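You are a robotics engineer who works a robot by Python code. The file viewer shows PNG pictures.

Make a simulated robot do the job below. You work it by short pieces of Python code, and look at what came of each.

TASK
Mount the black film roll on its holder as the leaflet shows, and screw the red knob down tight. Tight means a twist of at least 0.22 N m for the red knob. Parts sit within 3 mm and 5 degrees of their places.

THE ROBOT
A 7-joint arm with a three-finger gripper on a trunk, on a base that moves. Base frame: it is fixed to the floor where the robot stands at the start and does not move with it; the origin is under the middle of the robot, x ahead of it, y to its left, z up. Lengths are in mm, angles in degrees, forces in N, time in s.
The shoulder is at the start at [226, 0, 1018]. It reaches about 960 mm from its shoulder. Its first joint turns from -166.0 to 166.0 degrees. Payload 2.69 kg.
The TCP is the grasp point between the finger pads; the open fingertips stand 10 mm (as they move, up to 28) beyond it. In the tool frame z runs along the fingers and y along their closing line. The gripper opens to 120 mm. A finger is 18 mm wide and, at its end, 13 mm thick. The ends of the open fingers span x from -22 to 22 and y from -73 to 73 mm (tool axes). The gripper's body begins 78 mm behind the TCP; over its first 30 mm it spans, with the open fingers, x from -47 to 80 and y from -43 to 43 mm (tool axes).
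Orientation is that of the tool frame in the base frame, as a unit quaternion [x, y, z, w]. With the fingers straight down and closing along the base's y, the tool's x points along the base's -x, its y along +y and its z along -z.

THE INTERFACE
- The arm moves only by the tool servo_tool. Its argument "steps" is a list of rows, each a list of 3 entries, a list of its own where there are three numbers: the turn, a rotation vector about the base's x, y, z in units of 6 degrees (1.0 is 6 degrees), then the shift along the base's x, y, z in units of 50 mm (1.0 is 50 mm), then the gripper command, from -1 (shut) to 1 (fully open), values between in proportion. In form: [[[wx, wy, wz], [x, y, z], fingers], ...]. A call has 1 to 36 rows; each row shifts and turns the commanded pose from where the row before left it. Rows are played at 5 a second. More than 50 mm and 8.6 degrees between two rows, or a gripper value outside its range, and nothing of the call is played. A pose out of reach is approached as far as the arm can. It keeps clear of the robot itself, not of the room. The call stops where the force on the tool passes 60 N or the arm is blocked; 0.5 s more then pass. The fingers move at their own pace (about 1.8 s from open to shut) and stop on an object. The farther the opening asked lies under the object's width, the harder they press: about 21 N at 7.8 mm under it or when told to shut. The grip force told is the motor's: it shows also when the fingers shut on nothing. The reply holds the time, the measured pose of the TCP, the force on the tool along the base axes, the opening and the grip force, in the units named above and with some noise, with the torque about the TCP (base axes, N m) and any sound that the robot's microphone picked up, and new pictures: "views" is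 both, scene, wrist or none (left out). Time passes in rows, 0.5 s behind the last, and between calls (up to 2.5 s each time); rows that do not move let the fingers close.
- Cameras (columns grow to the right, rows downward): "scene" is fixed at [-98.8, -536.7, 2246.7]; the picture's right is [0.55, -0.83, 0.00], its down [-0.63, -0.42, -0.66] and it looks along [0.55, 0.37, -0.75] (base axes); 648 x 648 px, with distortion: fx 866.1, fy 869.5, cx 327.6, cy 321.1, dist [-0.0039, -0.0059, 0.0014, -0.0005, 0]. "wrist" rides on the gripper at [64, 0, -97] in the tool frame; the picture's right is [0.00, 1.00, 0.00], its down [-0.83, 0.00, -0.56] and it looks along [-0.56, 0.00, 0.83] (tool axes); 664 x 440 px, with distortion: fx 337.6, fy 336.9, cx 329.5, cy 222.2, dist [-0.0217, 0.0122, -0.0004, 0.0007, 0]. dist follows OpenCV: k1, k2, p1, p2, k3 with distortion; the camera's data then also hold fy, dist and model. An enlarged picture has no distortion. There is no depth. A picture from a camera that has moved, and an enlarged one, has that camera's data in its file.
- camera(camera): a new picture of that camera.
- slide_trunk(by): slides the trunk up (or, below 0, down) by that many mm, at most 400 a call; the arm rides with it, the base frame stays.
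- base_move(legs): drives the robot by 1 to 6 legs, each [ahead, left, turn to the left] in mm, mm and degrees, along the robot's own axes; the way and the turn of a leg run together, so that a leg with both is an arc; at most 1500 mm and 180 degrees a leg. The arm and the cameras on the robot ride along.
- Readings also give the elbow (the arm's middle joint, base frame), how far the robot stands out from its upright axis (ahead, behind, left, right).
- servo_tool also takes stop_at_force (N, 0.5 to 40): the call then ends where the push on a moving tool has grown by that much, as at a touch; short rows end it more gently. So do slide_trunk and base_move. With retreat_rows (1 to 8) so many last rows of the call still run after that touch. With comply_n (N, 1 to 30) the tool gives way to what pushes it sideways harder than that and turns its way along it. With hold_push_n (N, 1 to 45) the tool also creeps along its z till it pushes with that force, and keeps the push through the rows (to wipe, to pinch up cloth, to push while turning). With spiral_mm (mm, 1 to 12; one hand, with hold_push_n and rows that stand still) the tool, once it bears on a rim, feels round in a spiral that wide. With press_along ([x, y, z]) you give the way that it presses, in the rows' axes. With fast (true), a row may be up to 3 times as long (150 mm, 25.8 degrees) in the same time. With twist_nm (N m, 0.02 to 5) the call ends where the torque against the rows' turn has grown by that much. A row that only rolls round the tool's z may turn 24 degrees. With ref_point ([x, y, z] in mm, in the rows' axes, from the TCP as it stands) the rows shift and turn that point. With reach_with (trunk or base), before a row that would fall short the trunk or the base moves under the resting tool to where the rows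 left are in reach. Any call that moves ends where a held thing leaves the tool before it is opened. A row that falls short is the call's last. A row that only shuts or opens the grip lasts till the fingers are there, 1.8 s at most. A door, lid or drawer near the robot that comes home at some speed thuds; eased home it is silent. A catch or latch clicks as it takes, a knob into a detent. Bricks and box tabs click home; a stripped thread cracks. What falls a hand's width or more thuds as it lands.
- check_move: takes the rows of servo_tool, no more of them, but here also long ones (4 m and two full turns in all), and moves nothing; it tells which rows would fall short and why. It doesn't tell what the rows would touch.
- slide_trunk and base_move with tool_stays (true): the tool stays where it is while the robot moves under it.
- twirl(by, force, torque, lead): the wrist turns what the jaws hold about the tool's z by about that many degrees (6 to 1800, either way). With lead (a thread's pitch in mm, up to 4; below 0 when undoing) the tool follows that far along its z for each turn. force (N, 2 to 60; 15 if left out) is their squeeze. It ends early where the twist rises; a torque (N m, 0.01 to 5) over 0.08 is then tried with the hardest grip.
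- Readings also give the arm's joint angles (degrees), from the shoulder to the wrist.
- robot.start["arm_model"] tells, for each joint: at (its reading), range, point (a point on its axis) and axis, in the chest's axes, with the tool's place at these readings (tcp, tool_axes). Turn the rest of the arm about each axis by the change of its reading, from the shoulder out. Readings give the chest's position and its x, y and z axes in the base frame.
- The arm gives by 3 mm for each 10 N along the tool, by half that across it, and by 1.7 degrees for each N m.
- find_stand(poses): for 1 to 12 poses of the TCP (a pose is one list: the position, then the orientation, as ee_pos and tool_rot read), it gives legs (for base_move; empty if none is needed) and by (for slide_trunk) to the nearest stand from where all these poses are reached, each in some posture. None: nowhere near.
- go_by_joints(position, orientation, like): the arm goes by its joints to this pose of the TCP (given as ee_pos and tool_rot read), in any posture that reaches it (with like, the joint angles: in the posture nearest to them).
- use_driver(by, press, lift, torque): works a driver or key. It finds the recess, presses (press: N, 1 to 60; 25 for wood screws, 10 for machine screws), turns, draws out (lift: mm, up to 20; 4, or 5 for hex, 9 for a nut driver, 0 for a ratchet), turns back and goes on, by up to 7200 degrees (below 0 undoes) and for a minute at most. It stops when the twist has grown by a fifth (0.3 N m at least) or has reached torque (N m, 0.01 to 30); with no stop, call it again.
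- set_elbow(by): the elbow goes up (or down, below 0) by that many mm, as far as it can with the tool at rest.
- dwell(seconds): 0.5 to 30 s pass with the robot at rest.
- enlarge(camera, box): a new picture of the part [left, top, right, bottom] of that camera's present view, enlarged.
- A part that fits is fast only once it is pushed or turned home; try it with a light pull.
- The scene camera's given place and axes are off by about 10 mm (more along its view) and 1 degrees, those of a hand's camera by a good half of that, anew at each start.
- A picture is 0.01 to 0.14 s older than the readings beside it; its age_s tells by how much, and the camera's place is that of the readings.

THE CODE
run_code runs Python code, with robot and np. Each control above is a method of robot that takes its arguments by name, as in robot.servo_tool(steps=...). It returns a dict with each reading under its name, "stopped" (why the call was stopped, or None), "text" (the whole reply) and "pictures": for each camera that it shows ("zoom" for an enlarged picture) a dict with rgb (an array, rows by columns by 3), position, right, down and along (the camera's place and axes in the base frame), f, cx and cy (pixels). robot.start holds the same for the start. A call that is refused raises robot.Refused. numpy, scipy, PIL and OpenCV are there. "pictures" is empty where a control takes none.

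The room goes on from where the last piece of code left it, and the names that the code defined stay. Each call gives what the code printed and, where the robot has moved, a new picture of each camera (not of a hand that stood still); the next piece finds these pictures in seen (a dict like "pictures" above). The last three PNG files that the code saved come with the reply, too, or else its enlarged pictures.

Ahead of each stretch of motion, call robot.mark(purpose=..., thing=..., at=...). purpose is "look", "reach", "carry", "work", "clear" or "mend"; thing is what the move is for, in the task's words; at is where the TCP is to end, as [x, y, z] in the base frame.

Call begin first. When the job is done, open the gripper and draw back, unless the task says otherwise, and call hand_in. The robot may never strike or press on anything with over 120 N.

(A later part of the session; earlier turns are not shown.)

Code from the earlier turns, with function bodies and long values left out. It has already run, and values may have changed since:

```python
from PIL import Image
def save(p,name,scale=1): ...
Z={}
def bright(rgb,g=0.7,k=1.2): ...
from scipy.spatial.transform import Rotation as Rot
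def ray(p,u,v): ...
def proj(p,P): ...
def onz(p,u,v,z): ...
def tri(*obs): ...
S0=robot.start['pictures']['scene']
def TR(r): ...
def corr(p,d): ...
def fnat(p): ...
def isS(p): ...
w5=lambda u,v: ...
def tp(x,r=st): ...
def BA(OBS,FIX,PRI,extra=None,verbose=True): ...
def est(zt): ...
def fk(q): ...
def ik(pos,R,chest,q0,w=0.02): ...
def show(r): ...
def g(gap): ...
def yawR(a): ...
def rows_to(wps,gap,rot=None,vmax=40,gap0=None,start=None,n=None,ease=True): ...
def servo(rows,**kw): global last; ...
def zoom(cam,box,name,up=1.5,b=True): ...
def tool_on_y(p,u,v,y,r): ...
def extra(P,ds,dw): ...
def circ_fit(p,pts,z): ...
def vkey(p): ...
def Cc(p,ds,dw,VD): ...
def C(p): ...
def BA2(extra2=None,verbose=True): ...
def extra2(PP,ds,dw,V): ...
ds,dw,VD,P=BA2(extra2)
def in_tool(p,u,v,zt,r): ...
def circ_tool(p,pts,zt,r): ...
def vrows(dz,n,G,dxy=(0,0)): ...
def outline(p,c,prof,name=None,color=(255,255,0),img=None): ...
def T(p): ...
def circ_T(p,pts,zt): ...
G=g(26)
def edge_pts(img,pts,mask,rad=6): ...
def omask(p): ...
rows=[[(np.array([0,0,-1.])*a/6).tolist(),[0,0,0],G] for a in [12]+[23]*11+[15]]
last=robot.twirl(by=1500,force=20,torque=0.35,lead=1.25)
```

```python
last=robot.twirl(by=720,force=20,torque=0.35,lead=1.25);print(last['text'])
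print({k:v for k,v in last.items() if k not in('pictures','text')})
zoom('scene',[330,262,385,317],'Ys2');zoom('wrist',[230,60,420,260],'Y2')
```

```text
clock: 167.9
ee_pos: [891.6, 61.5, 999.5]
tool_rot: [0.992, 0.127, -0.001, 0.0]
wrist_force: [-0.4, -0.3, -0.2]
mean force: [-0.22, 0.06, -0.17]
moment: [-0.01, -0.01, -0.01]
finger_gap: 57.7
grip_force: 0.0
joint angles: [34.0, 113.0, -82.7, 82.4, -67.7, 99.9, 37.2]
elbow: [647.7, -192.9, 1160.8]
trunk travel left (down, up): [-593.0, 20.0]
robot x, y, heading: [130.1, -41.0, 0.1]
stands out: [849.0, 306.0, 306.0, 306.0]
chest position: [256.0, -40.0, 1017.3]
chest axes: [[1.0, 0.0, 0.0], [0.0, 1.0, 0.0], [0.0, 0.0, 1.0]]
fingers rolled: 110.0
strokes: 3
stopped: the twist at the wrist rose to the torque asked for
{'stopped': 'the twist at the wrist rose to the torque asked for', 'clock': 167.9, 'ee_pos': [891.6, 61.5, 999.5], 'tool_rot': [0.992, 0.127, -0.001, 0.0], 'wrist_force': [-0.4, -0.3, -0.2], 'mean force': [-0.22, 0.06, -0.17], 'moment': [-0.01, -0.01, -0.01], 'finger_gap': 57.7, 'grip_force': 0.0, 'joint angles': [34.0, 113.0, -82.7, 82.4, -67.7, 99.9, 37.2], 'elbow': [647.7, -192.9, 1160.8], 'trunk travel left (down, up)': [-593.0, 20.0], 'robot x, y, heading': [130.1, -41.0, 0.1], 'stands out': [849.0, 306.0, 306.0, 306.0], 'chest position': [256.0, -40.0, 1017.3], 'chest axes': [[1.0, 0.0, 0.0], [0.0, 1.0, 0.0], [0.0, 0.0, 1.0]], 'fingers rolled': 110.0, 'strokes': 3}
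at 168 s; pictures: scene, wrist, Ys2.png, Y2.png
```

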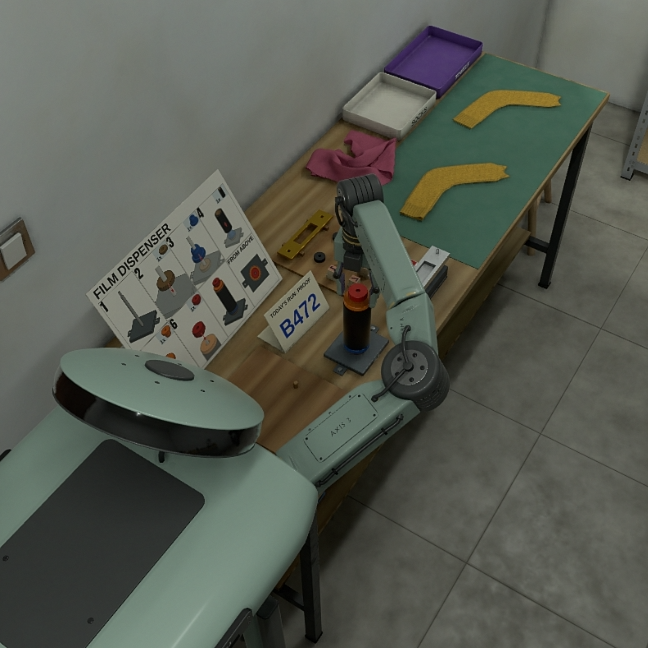

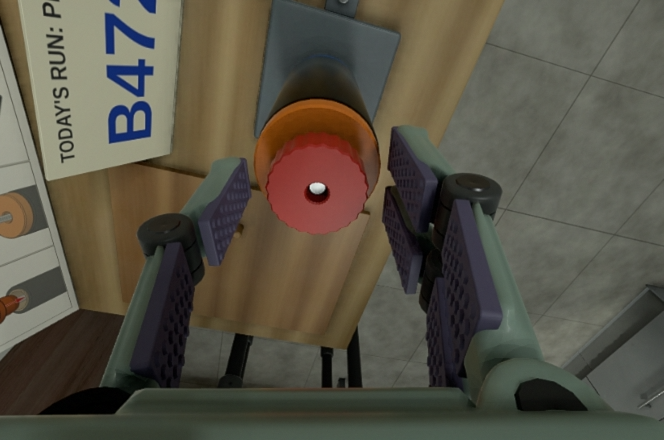

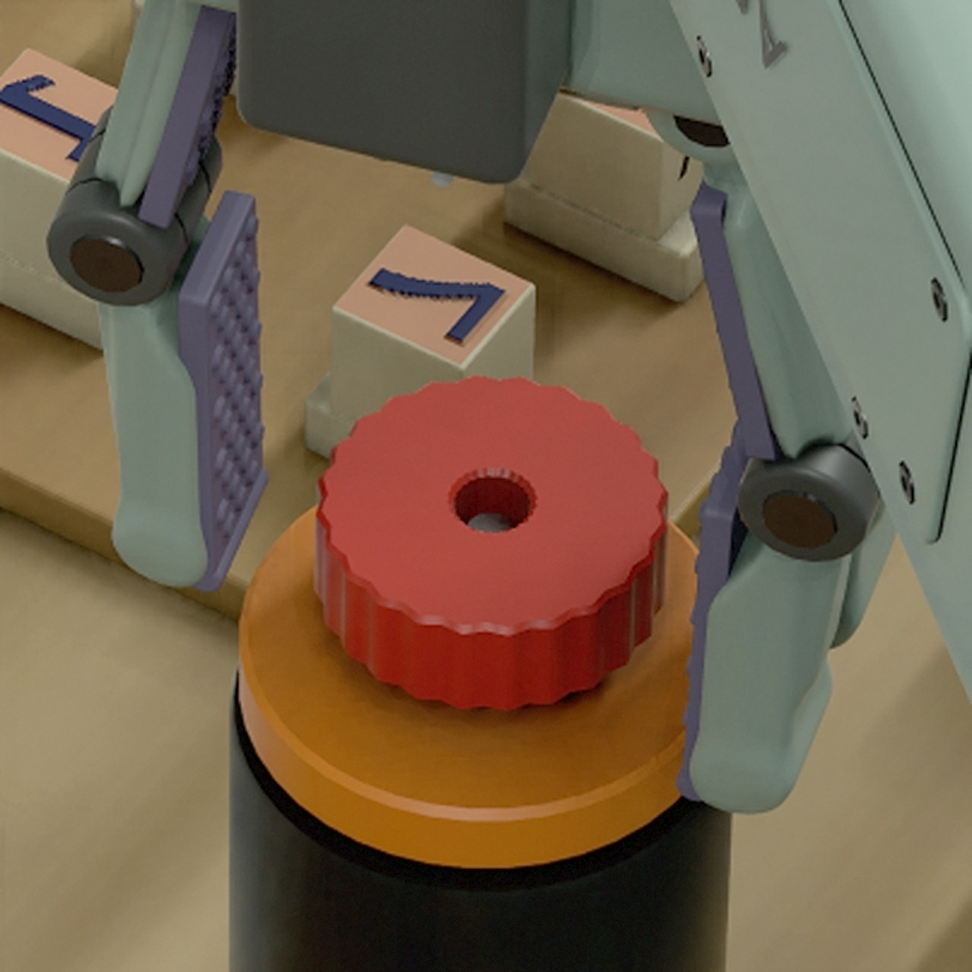

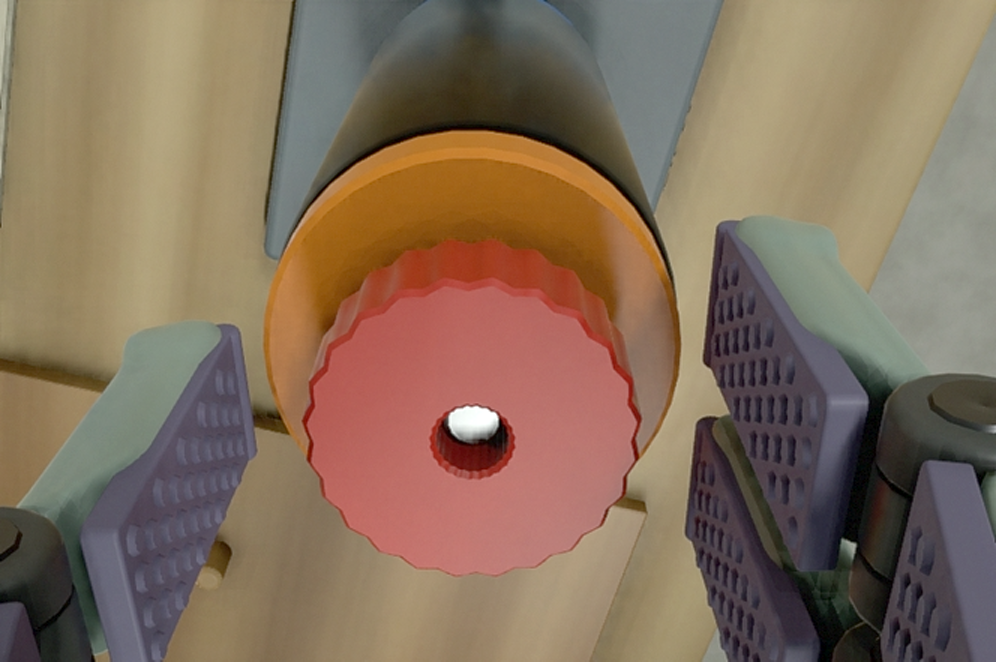

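```python
robot.mark(purpose='clear',thing='red knob',at=[790,0,1075])
rows=rows_to([[889,60,1045],[850,38,1072],[790,0,1075]],90,gap0=58,vmax=32)
print(robot.check_move(steps=rows)['text'])
r=servo(rows,views='both');print(r['text'])
zoom('scene',[310,275,405,380],'End1');zoom('scene',[190,190,460,480],'End2')
a=S0['rgb'].astype(int);b=r['pictures']['scene']['rgb'].astype(int)
Image.fromarray(np.clip(np.abs(a-b)*3,0,255).astype(np.uint8)).save('diff.png')
```

```text
every row is in reach
{'stopped': None, 'clock': 169.7, 'ee_pos': [789.1, -1.1, 1075.0], 'tool_rot': [0.992, 0.126, -0.001, -0.001], 'wrist_force': [-0.3, 0.2, 0.7], 'moment': [0.03, 0.01, 0.02], 'finger_gap': 90.0, 'grip_force': 0.1, 'joint angles': [52.5, 118.5, -68.1, 98.0, -57.4, 105.0, 41.1]}
clock: 169.7
ee_pos: [789.1, -1.1, 1075.0]
tool_rot: [0.992, 0.126, -0.001, -0.001]
wrist_force: [-0.3, 0.2, 0.7]
moment: [0.03, 0.01, 0.02]
finger_gap: 90.0
grip_force: 0.1
joint angles: [52.5, 118.5, -68.1, 98.0, -57.4, 105.0, 41.1]
elbow: [572.4, -264.6, 1200.2]
joints allow a turn about the tool's z of: [130.0, -210.0]
trunk travel left (down, up): [-593.0, 20.0]
robot x, y, heading: [130.1, -41.0, 0.1]
stands out: [746.0, 306.0, 306.0, 306.0]
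chest position: [256.0, -40.0, 1017.3]
chest axes: [[1.0, 0.0, 0.0], [0.0, 1.0, 0.0], [0.0, 0.0, 1.0]]
at 170 s; pictures: scene, wrist, End1.png, End2.png, diff.png
```

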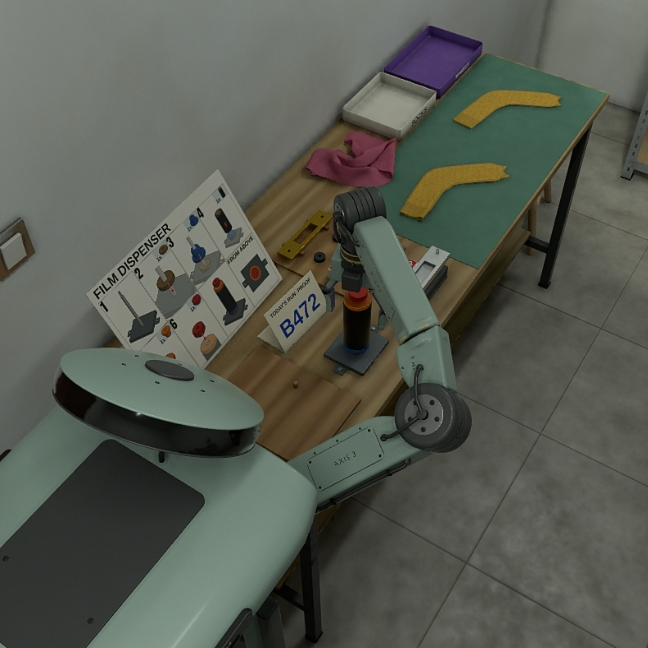

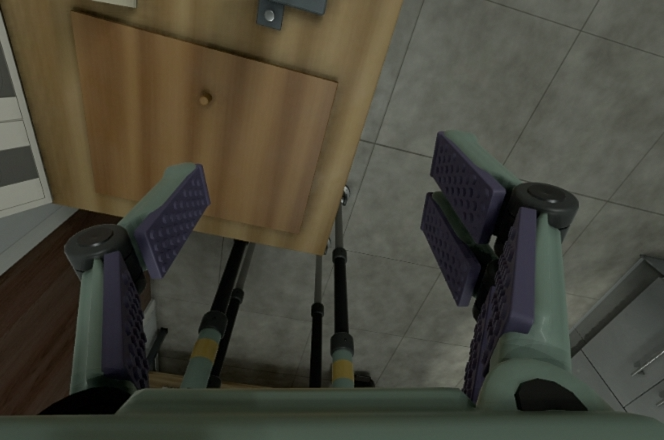

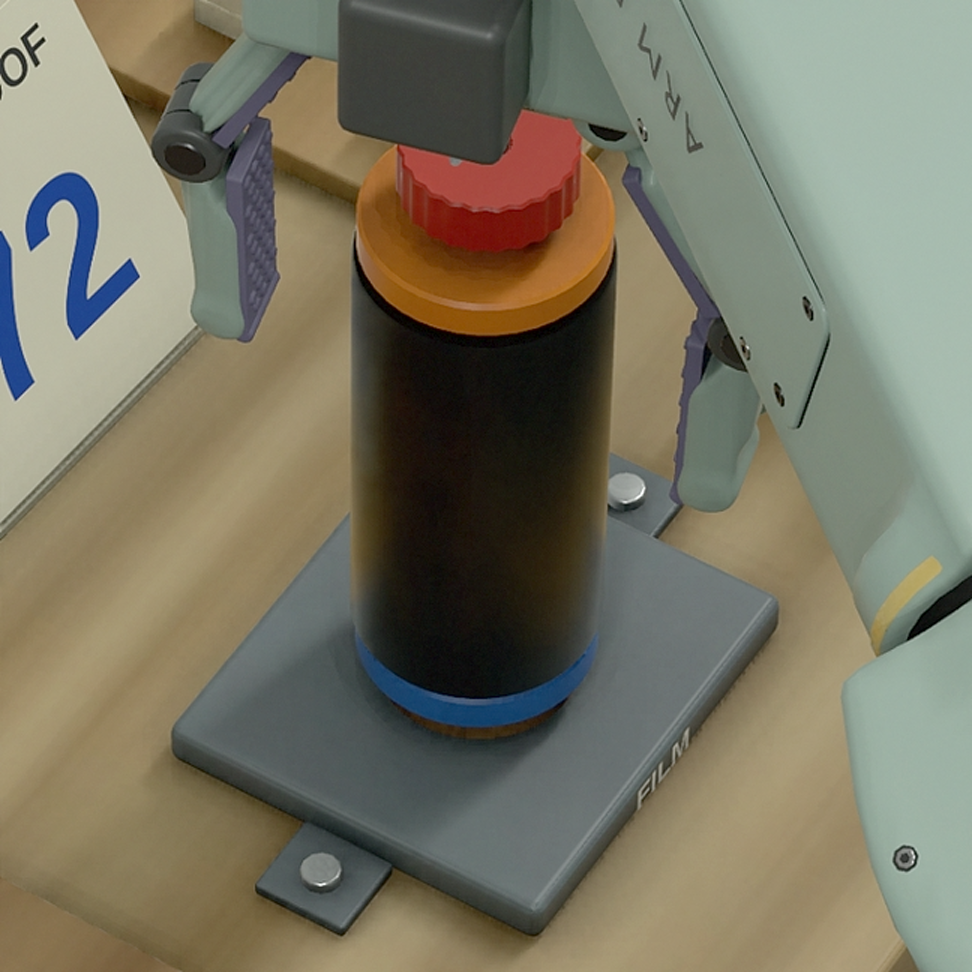

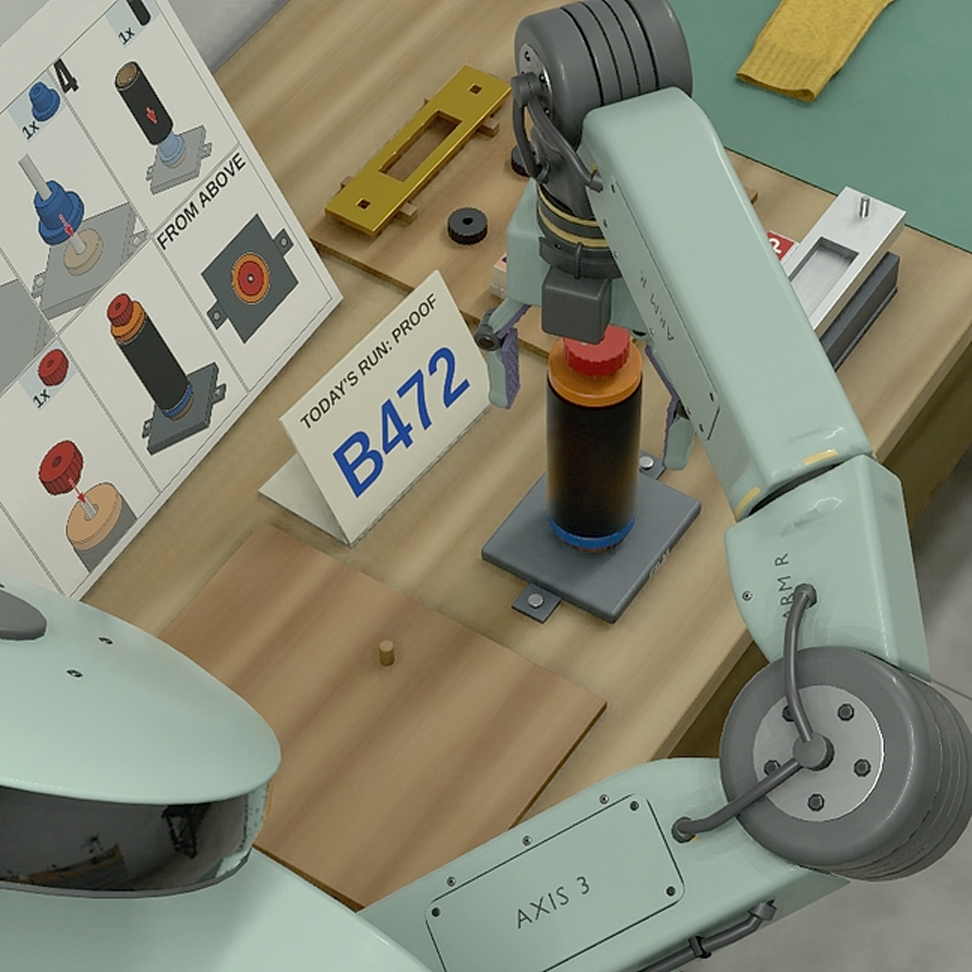

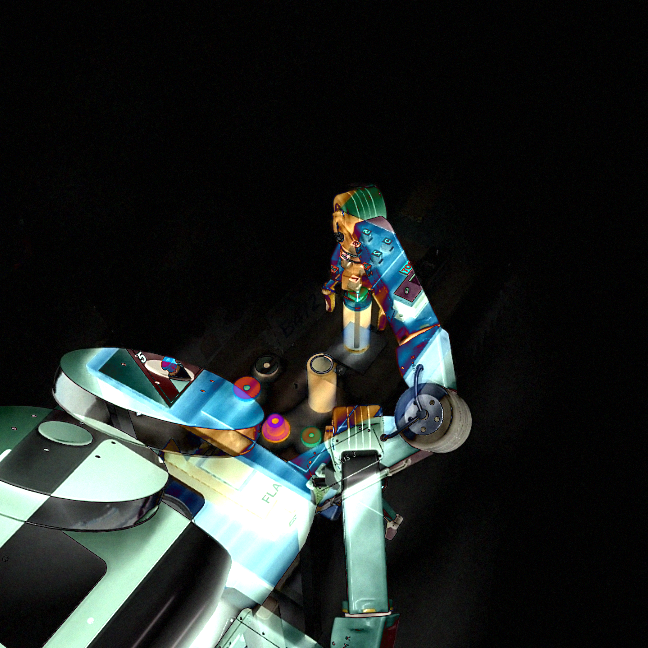

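Request:
hand_in()

```text
Handed in.
```

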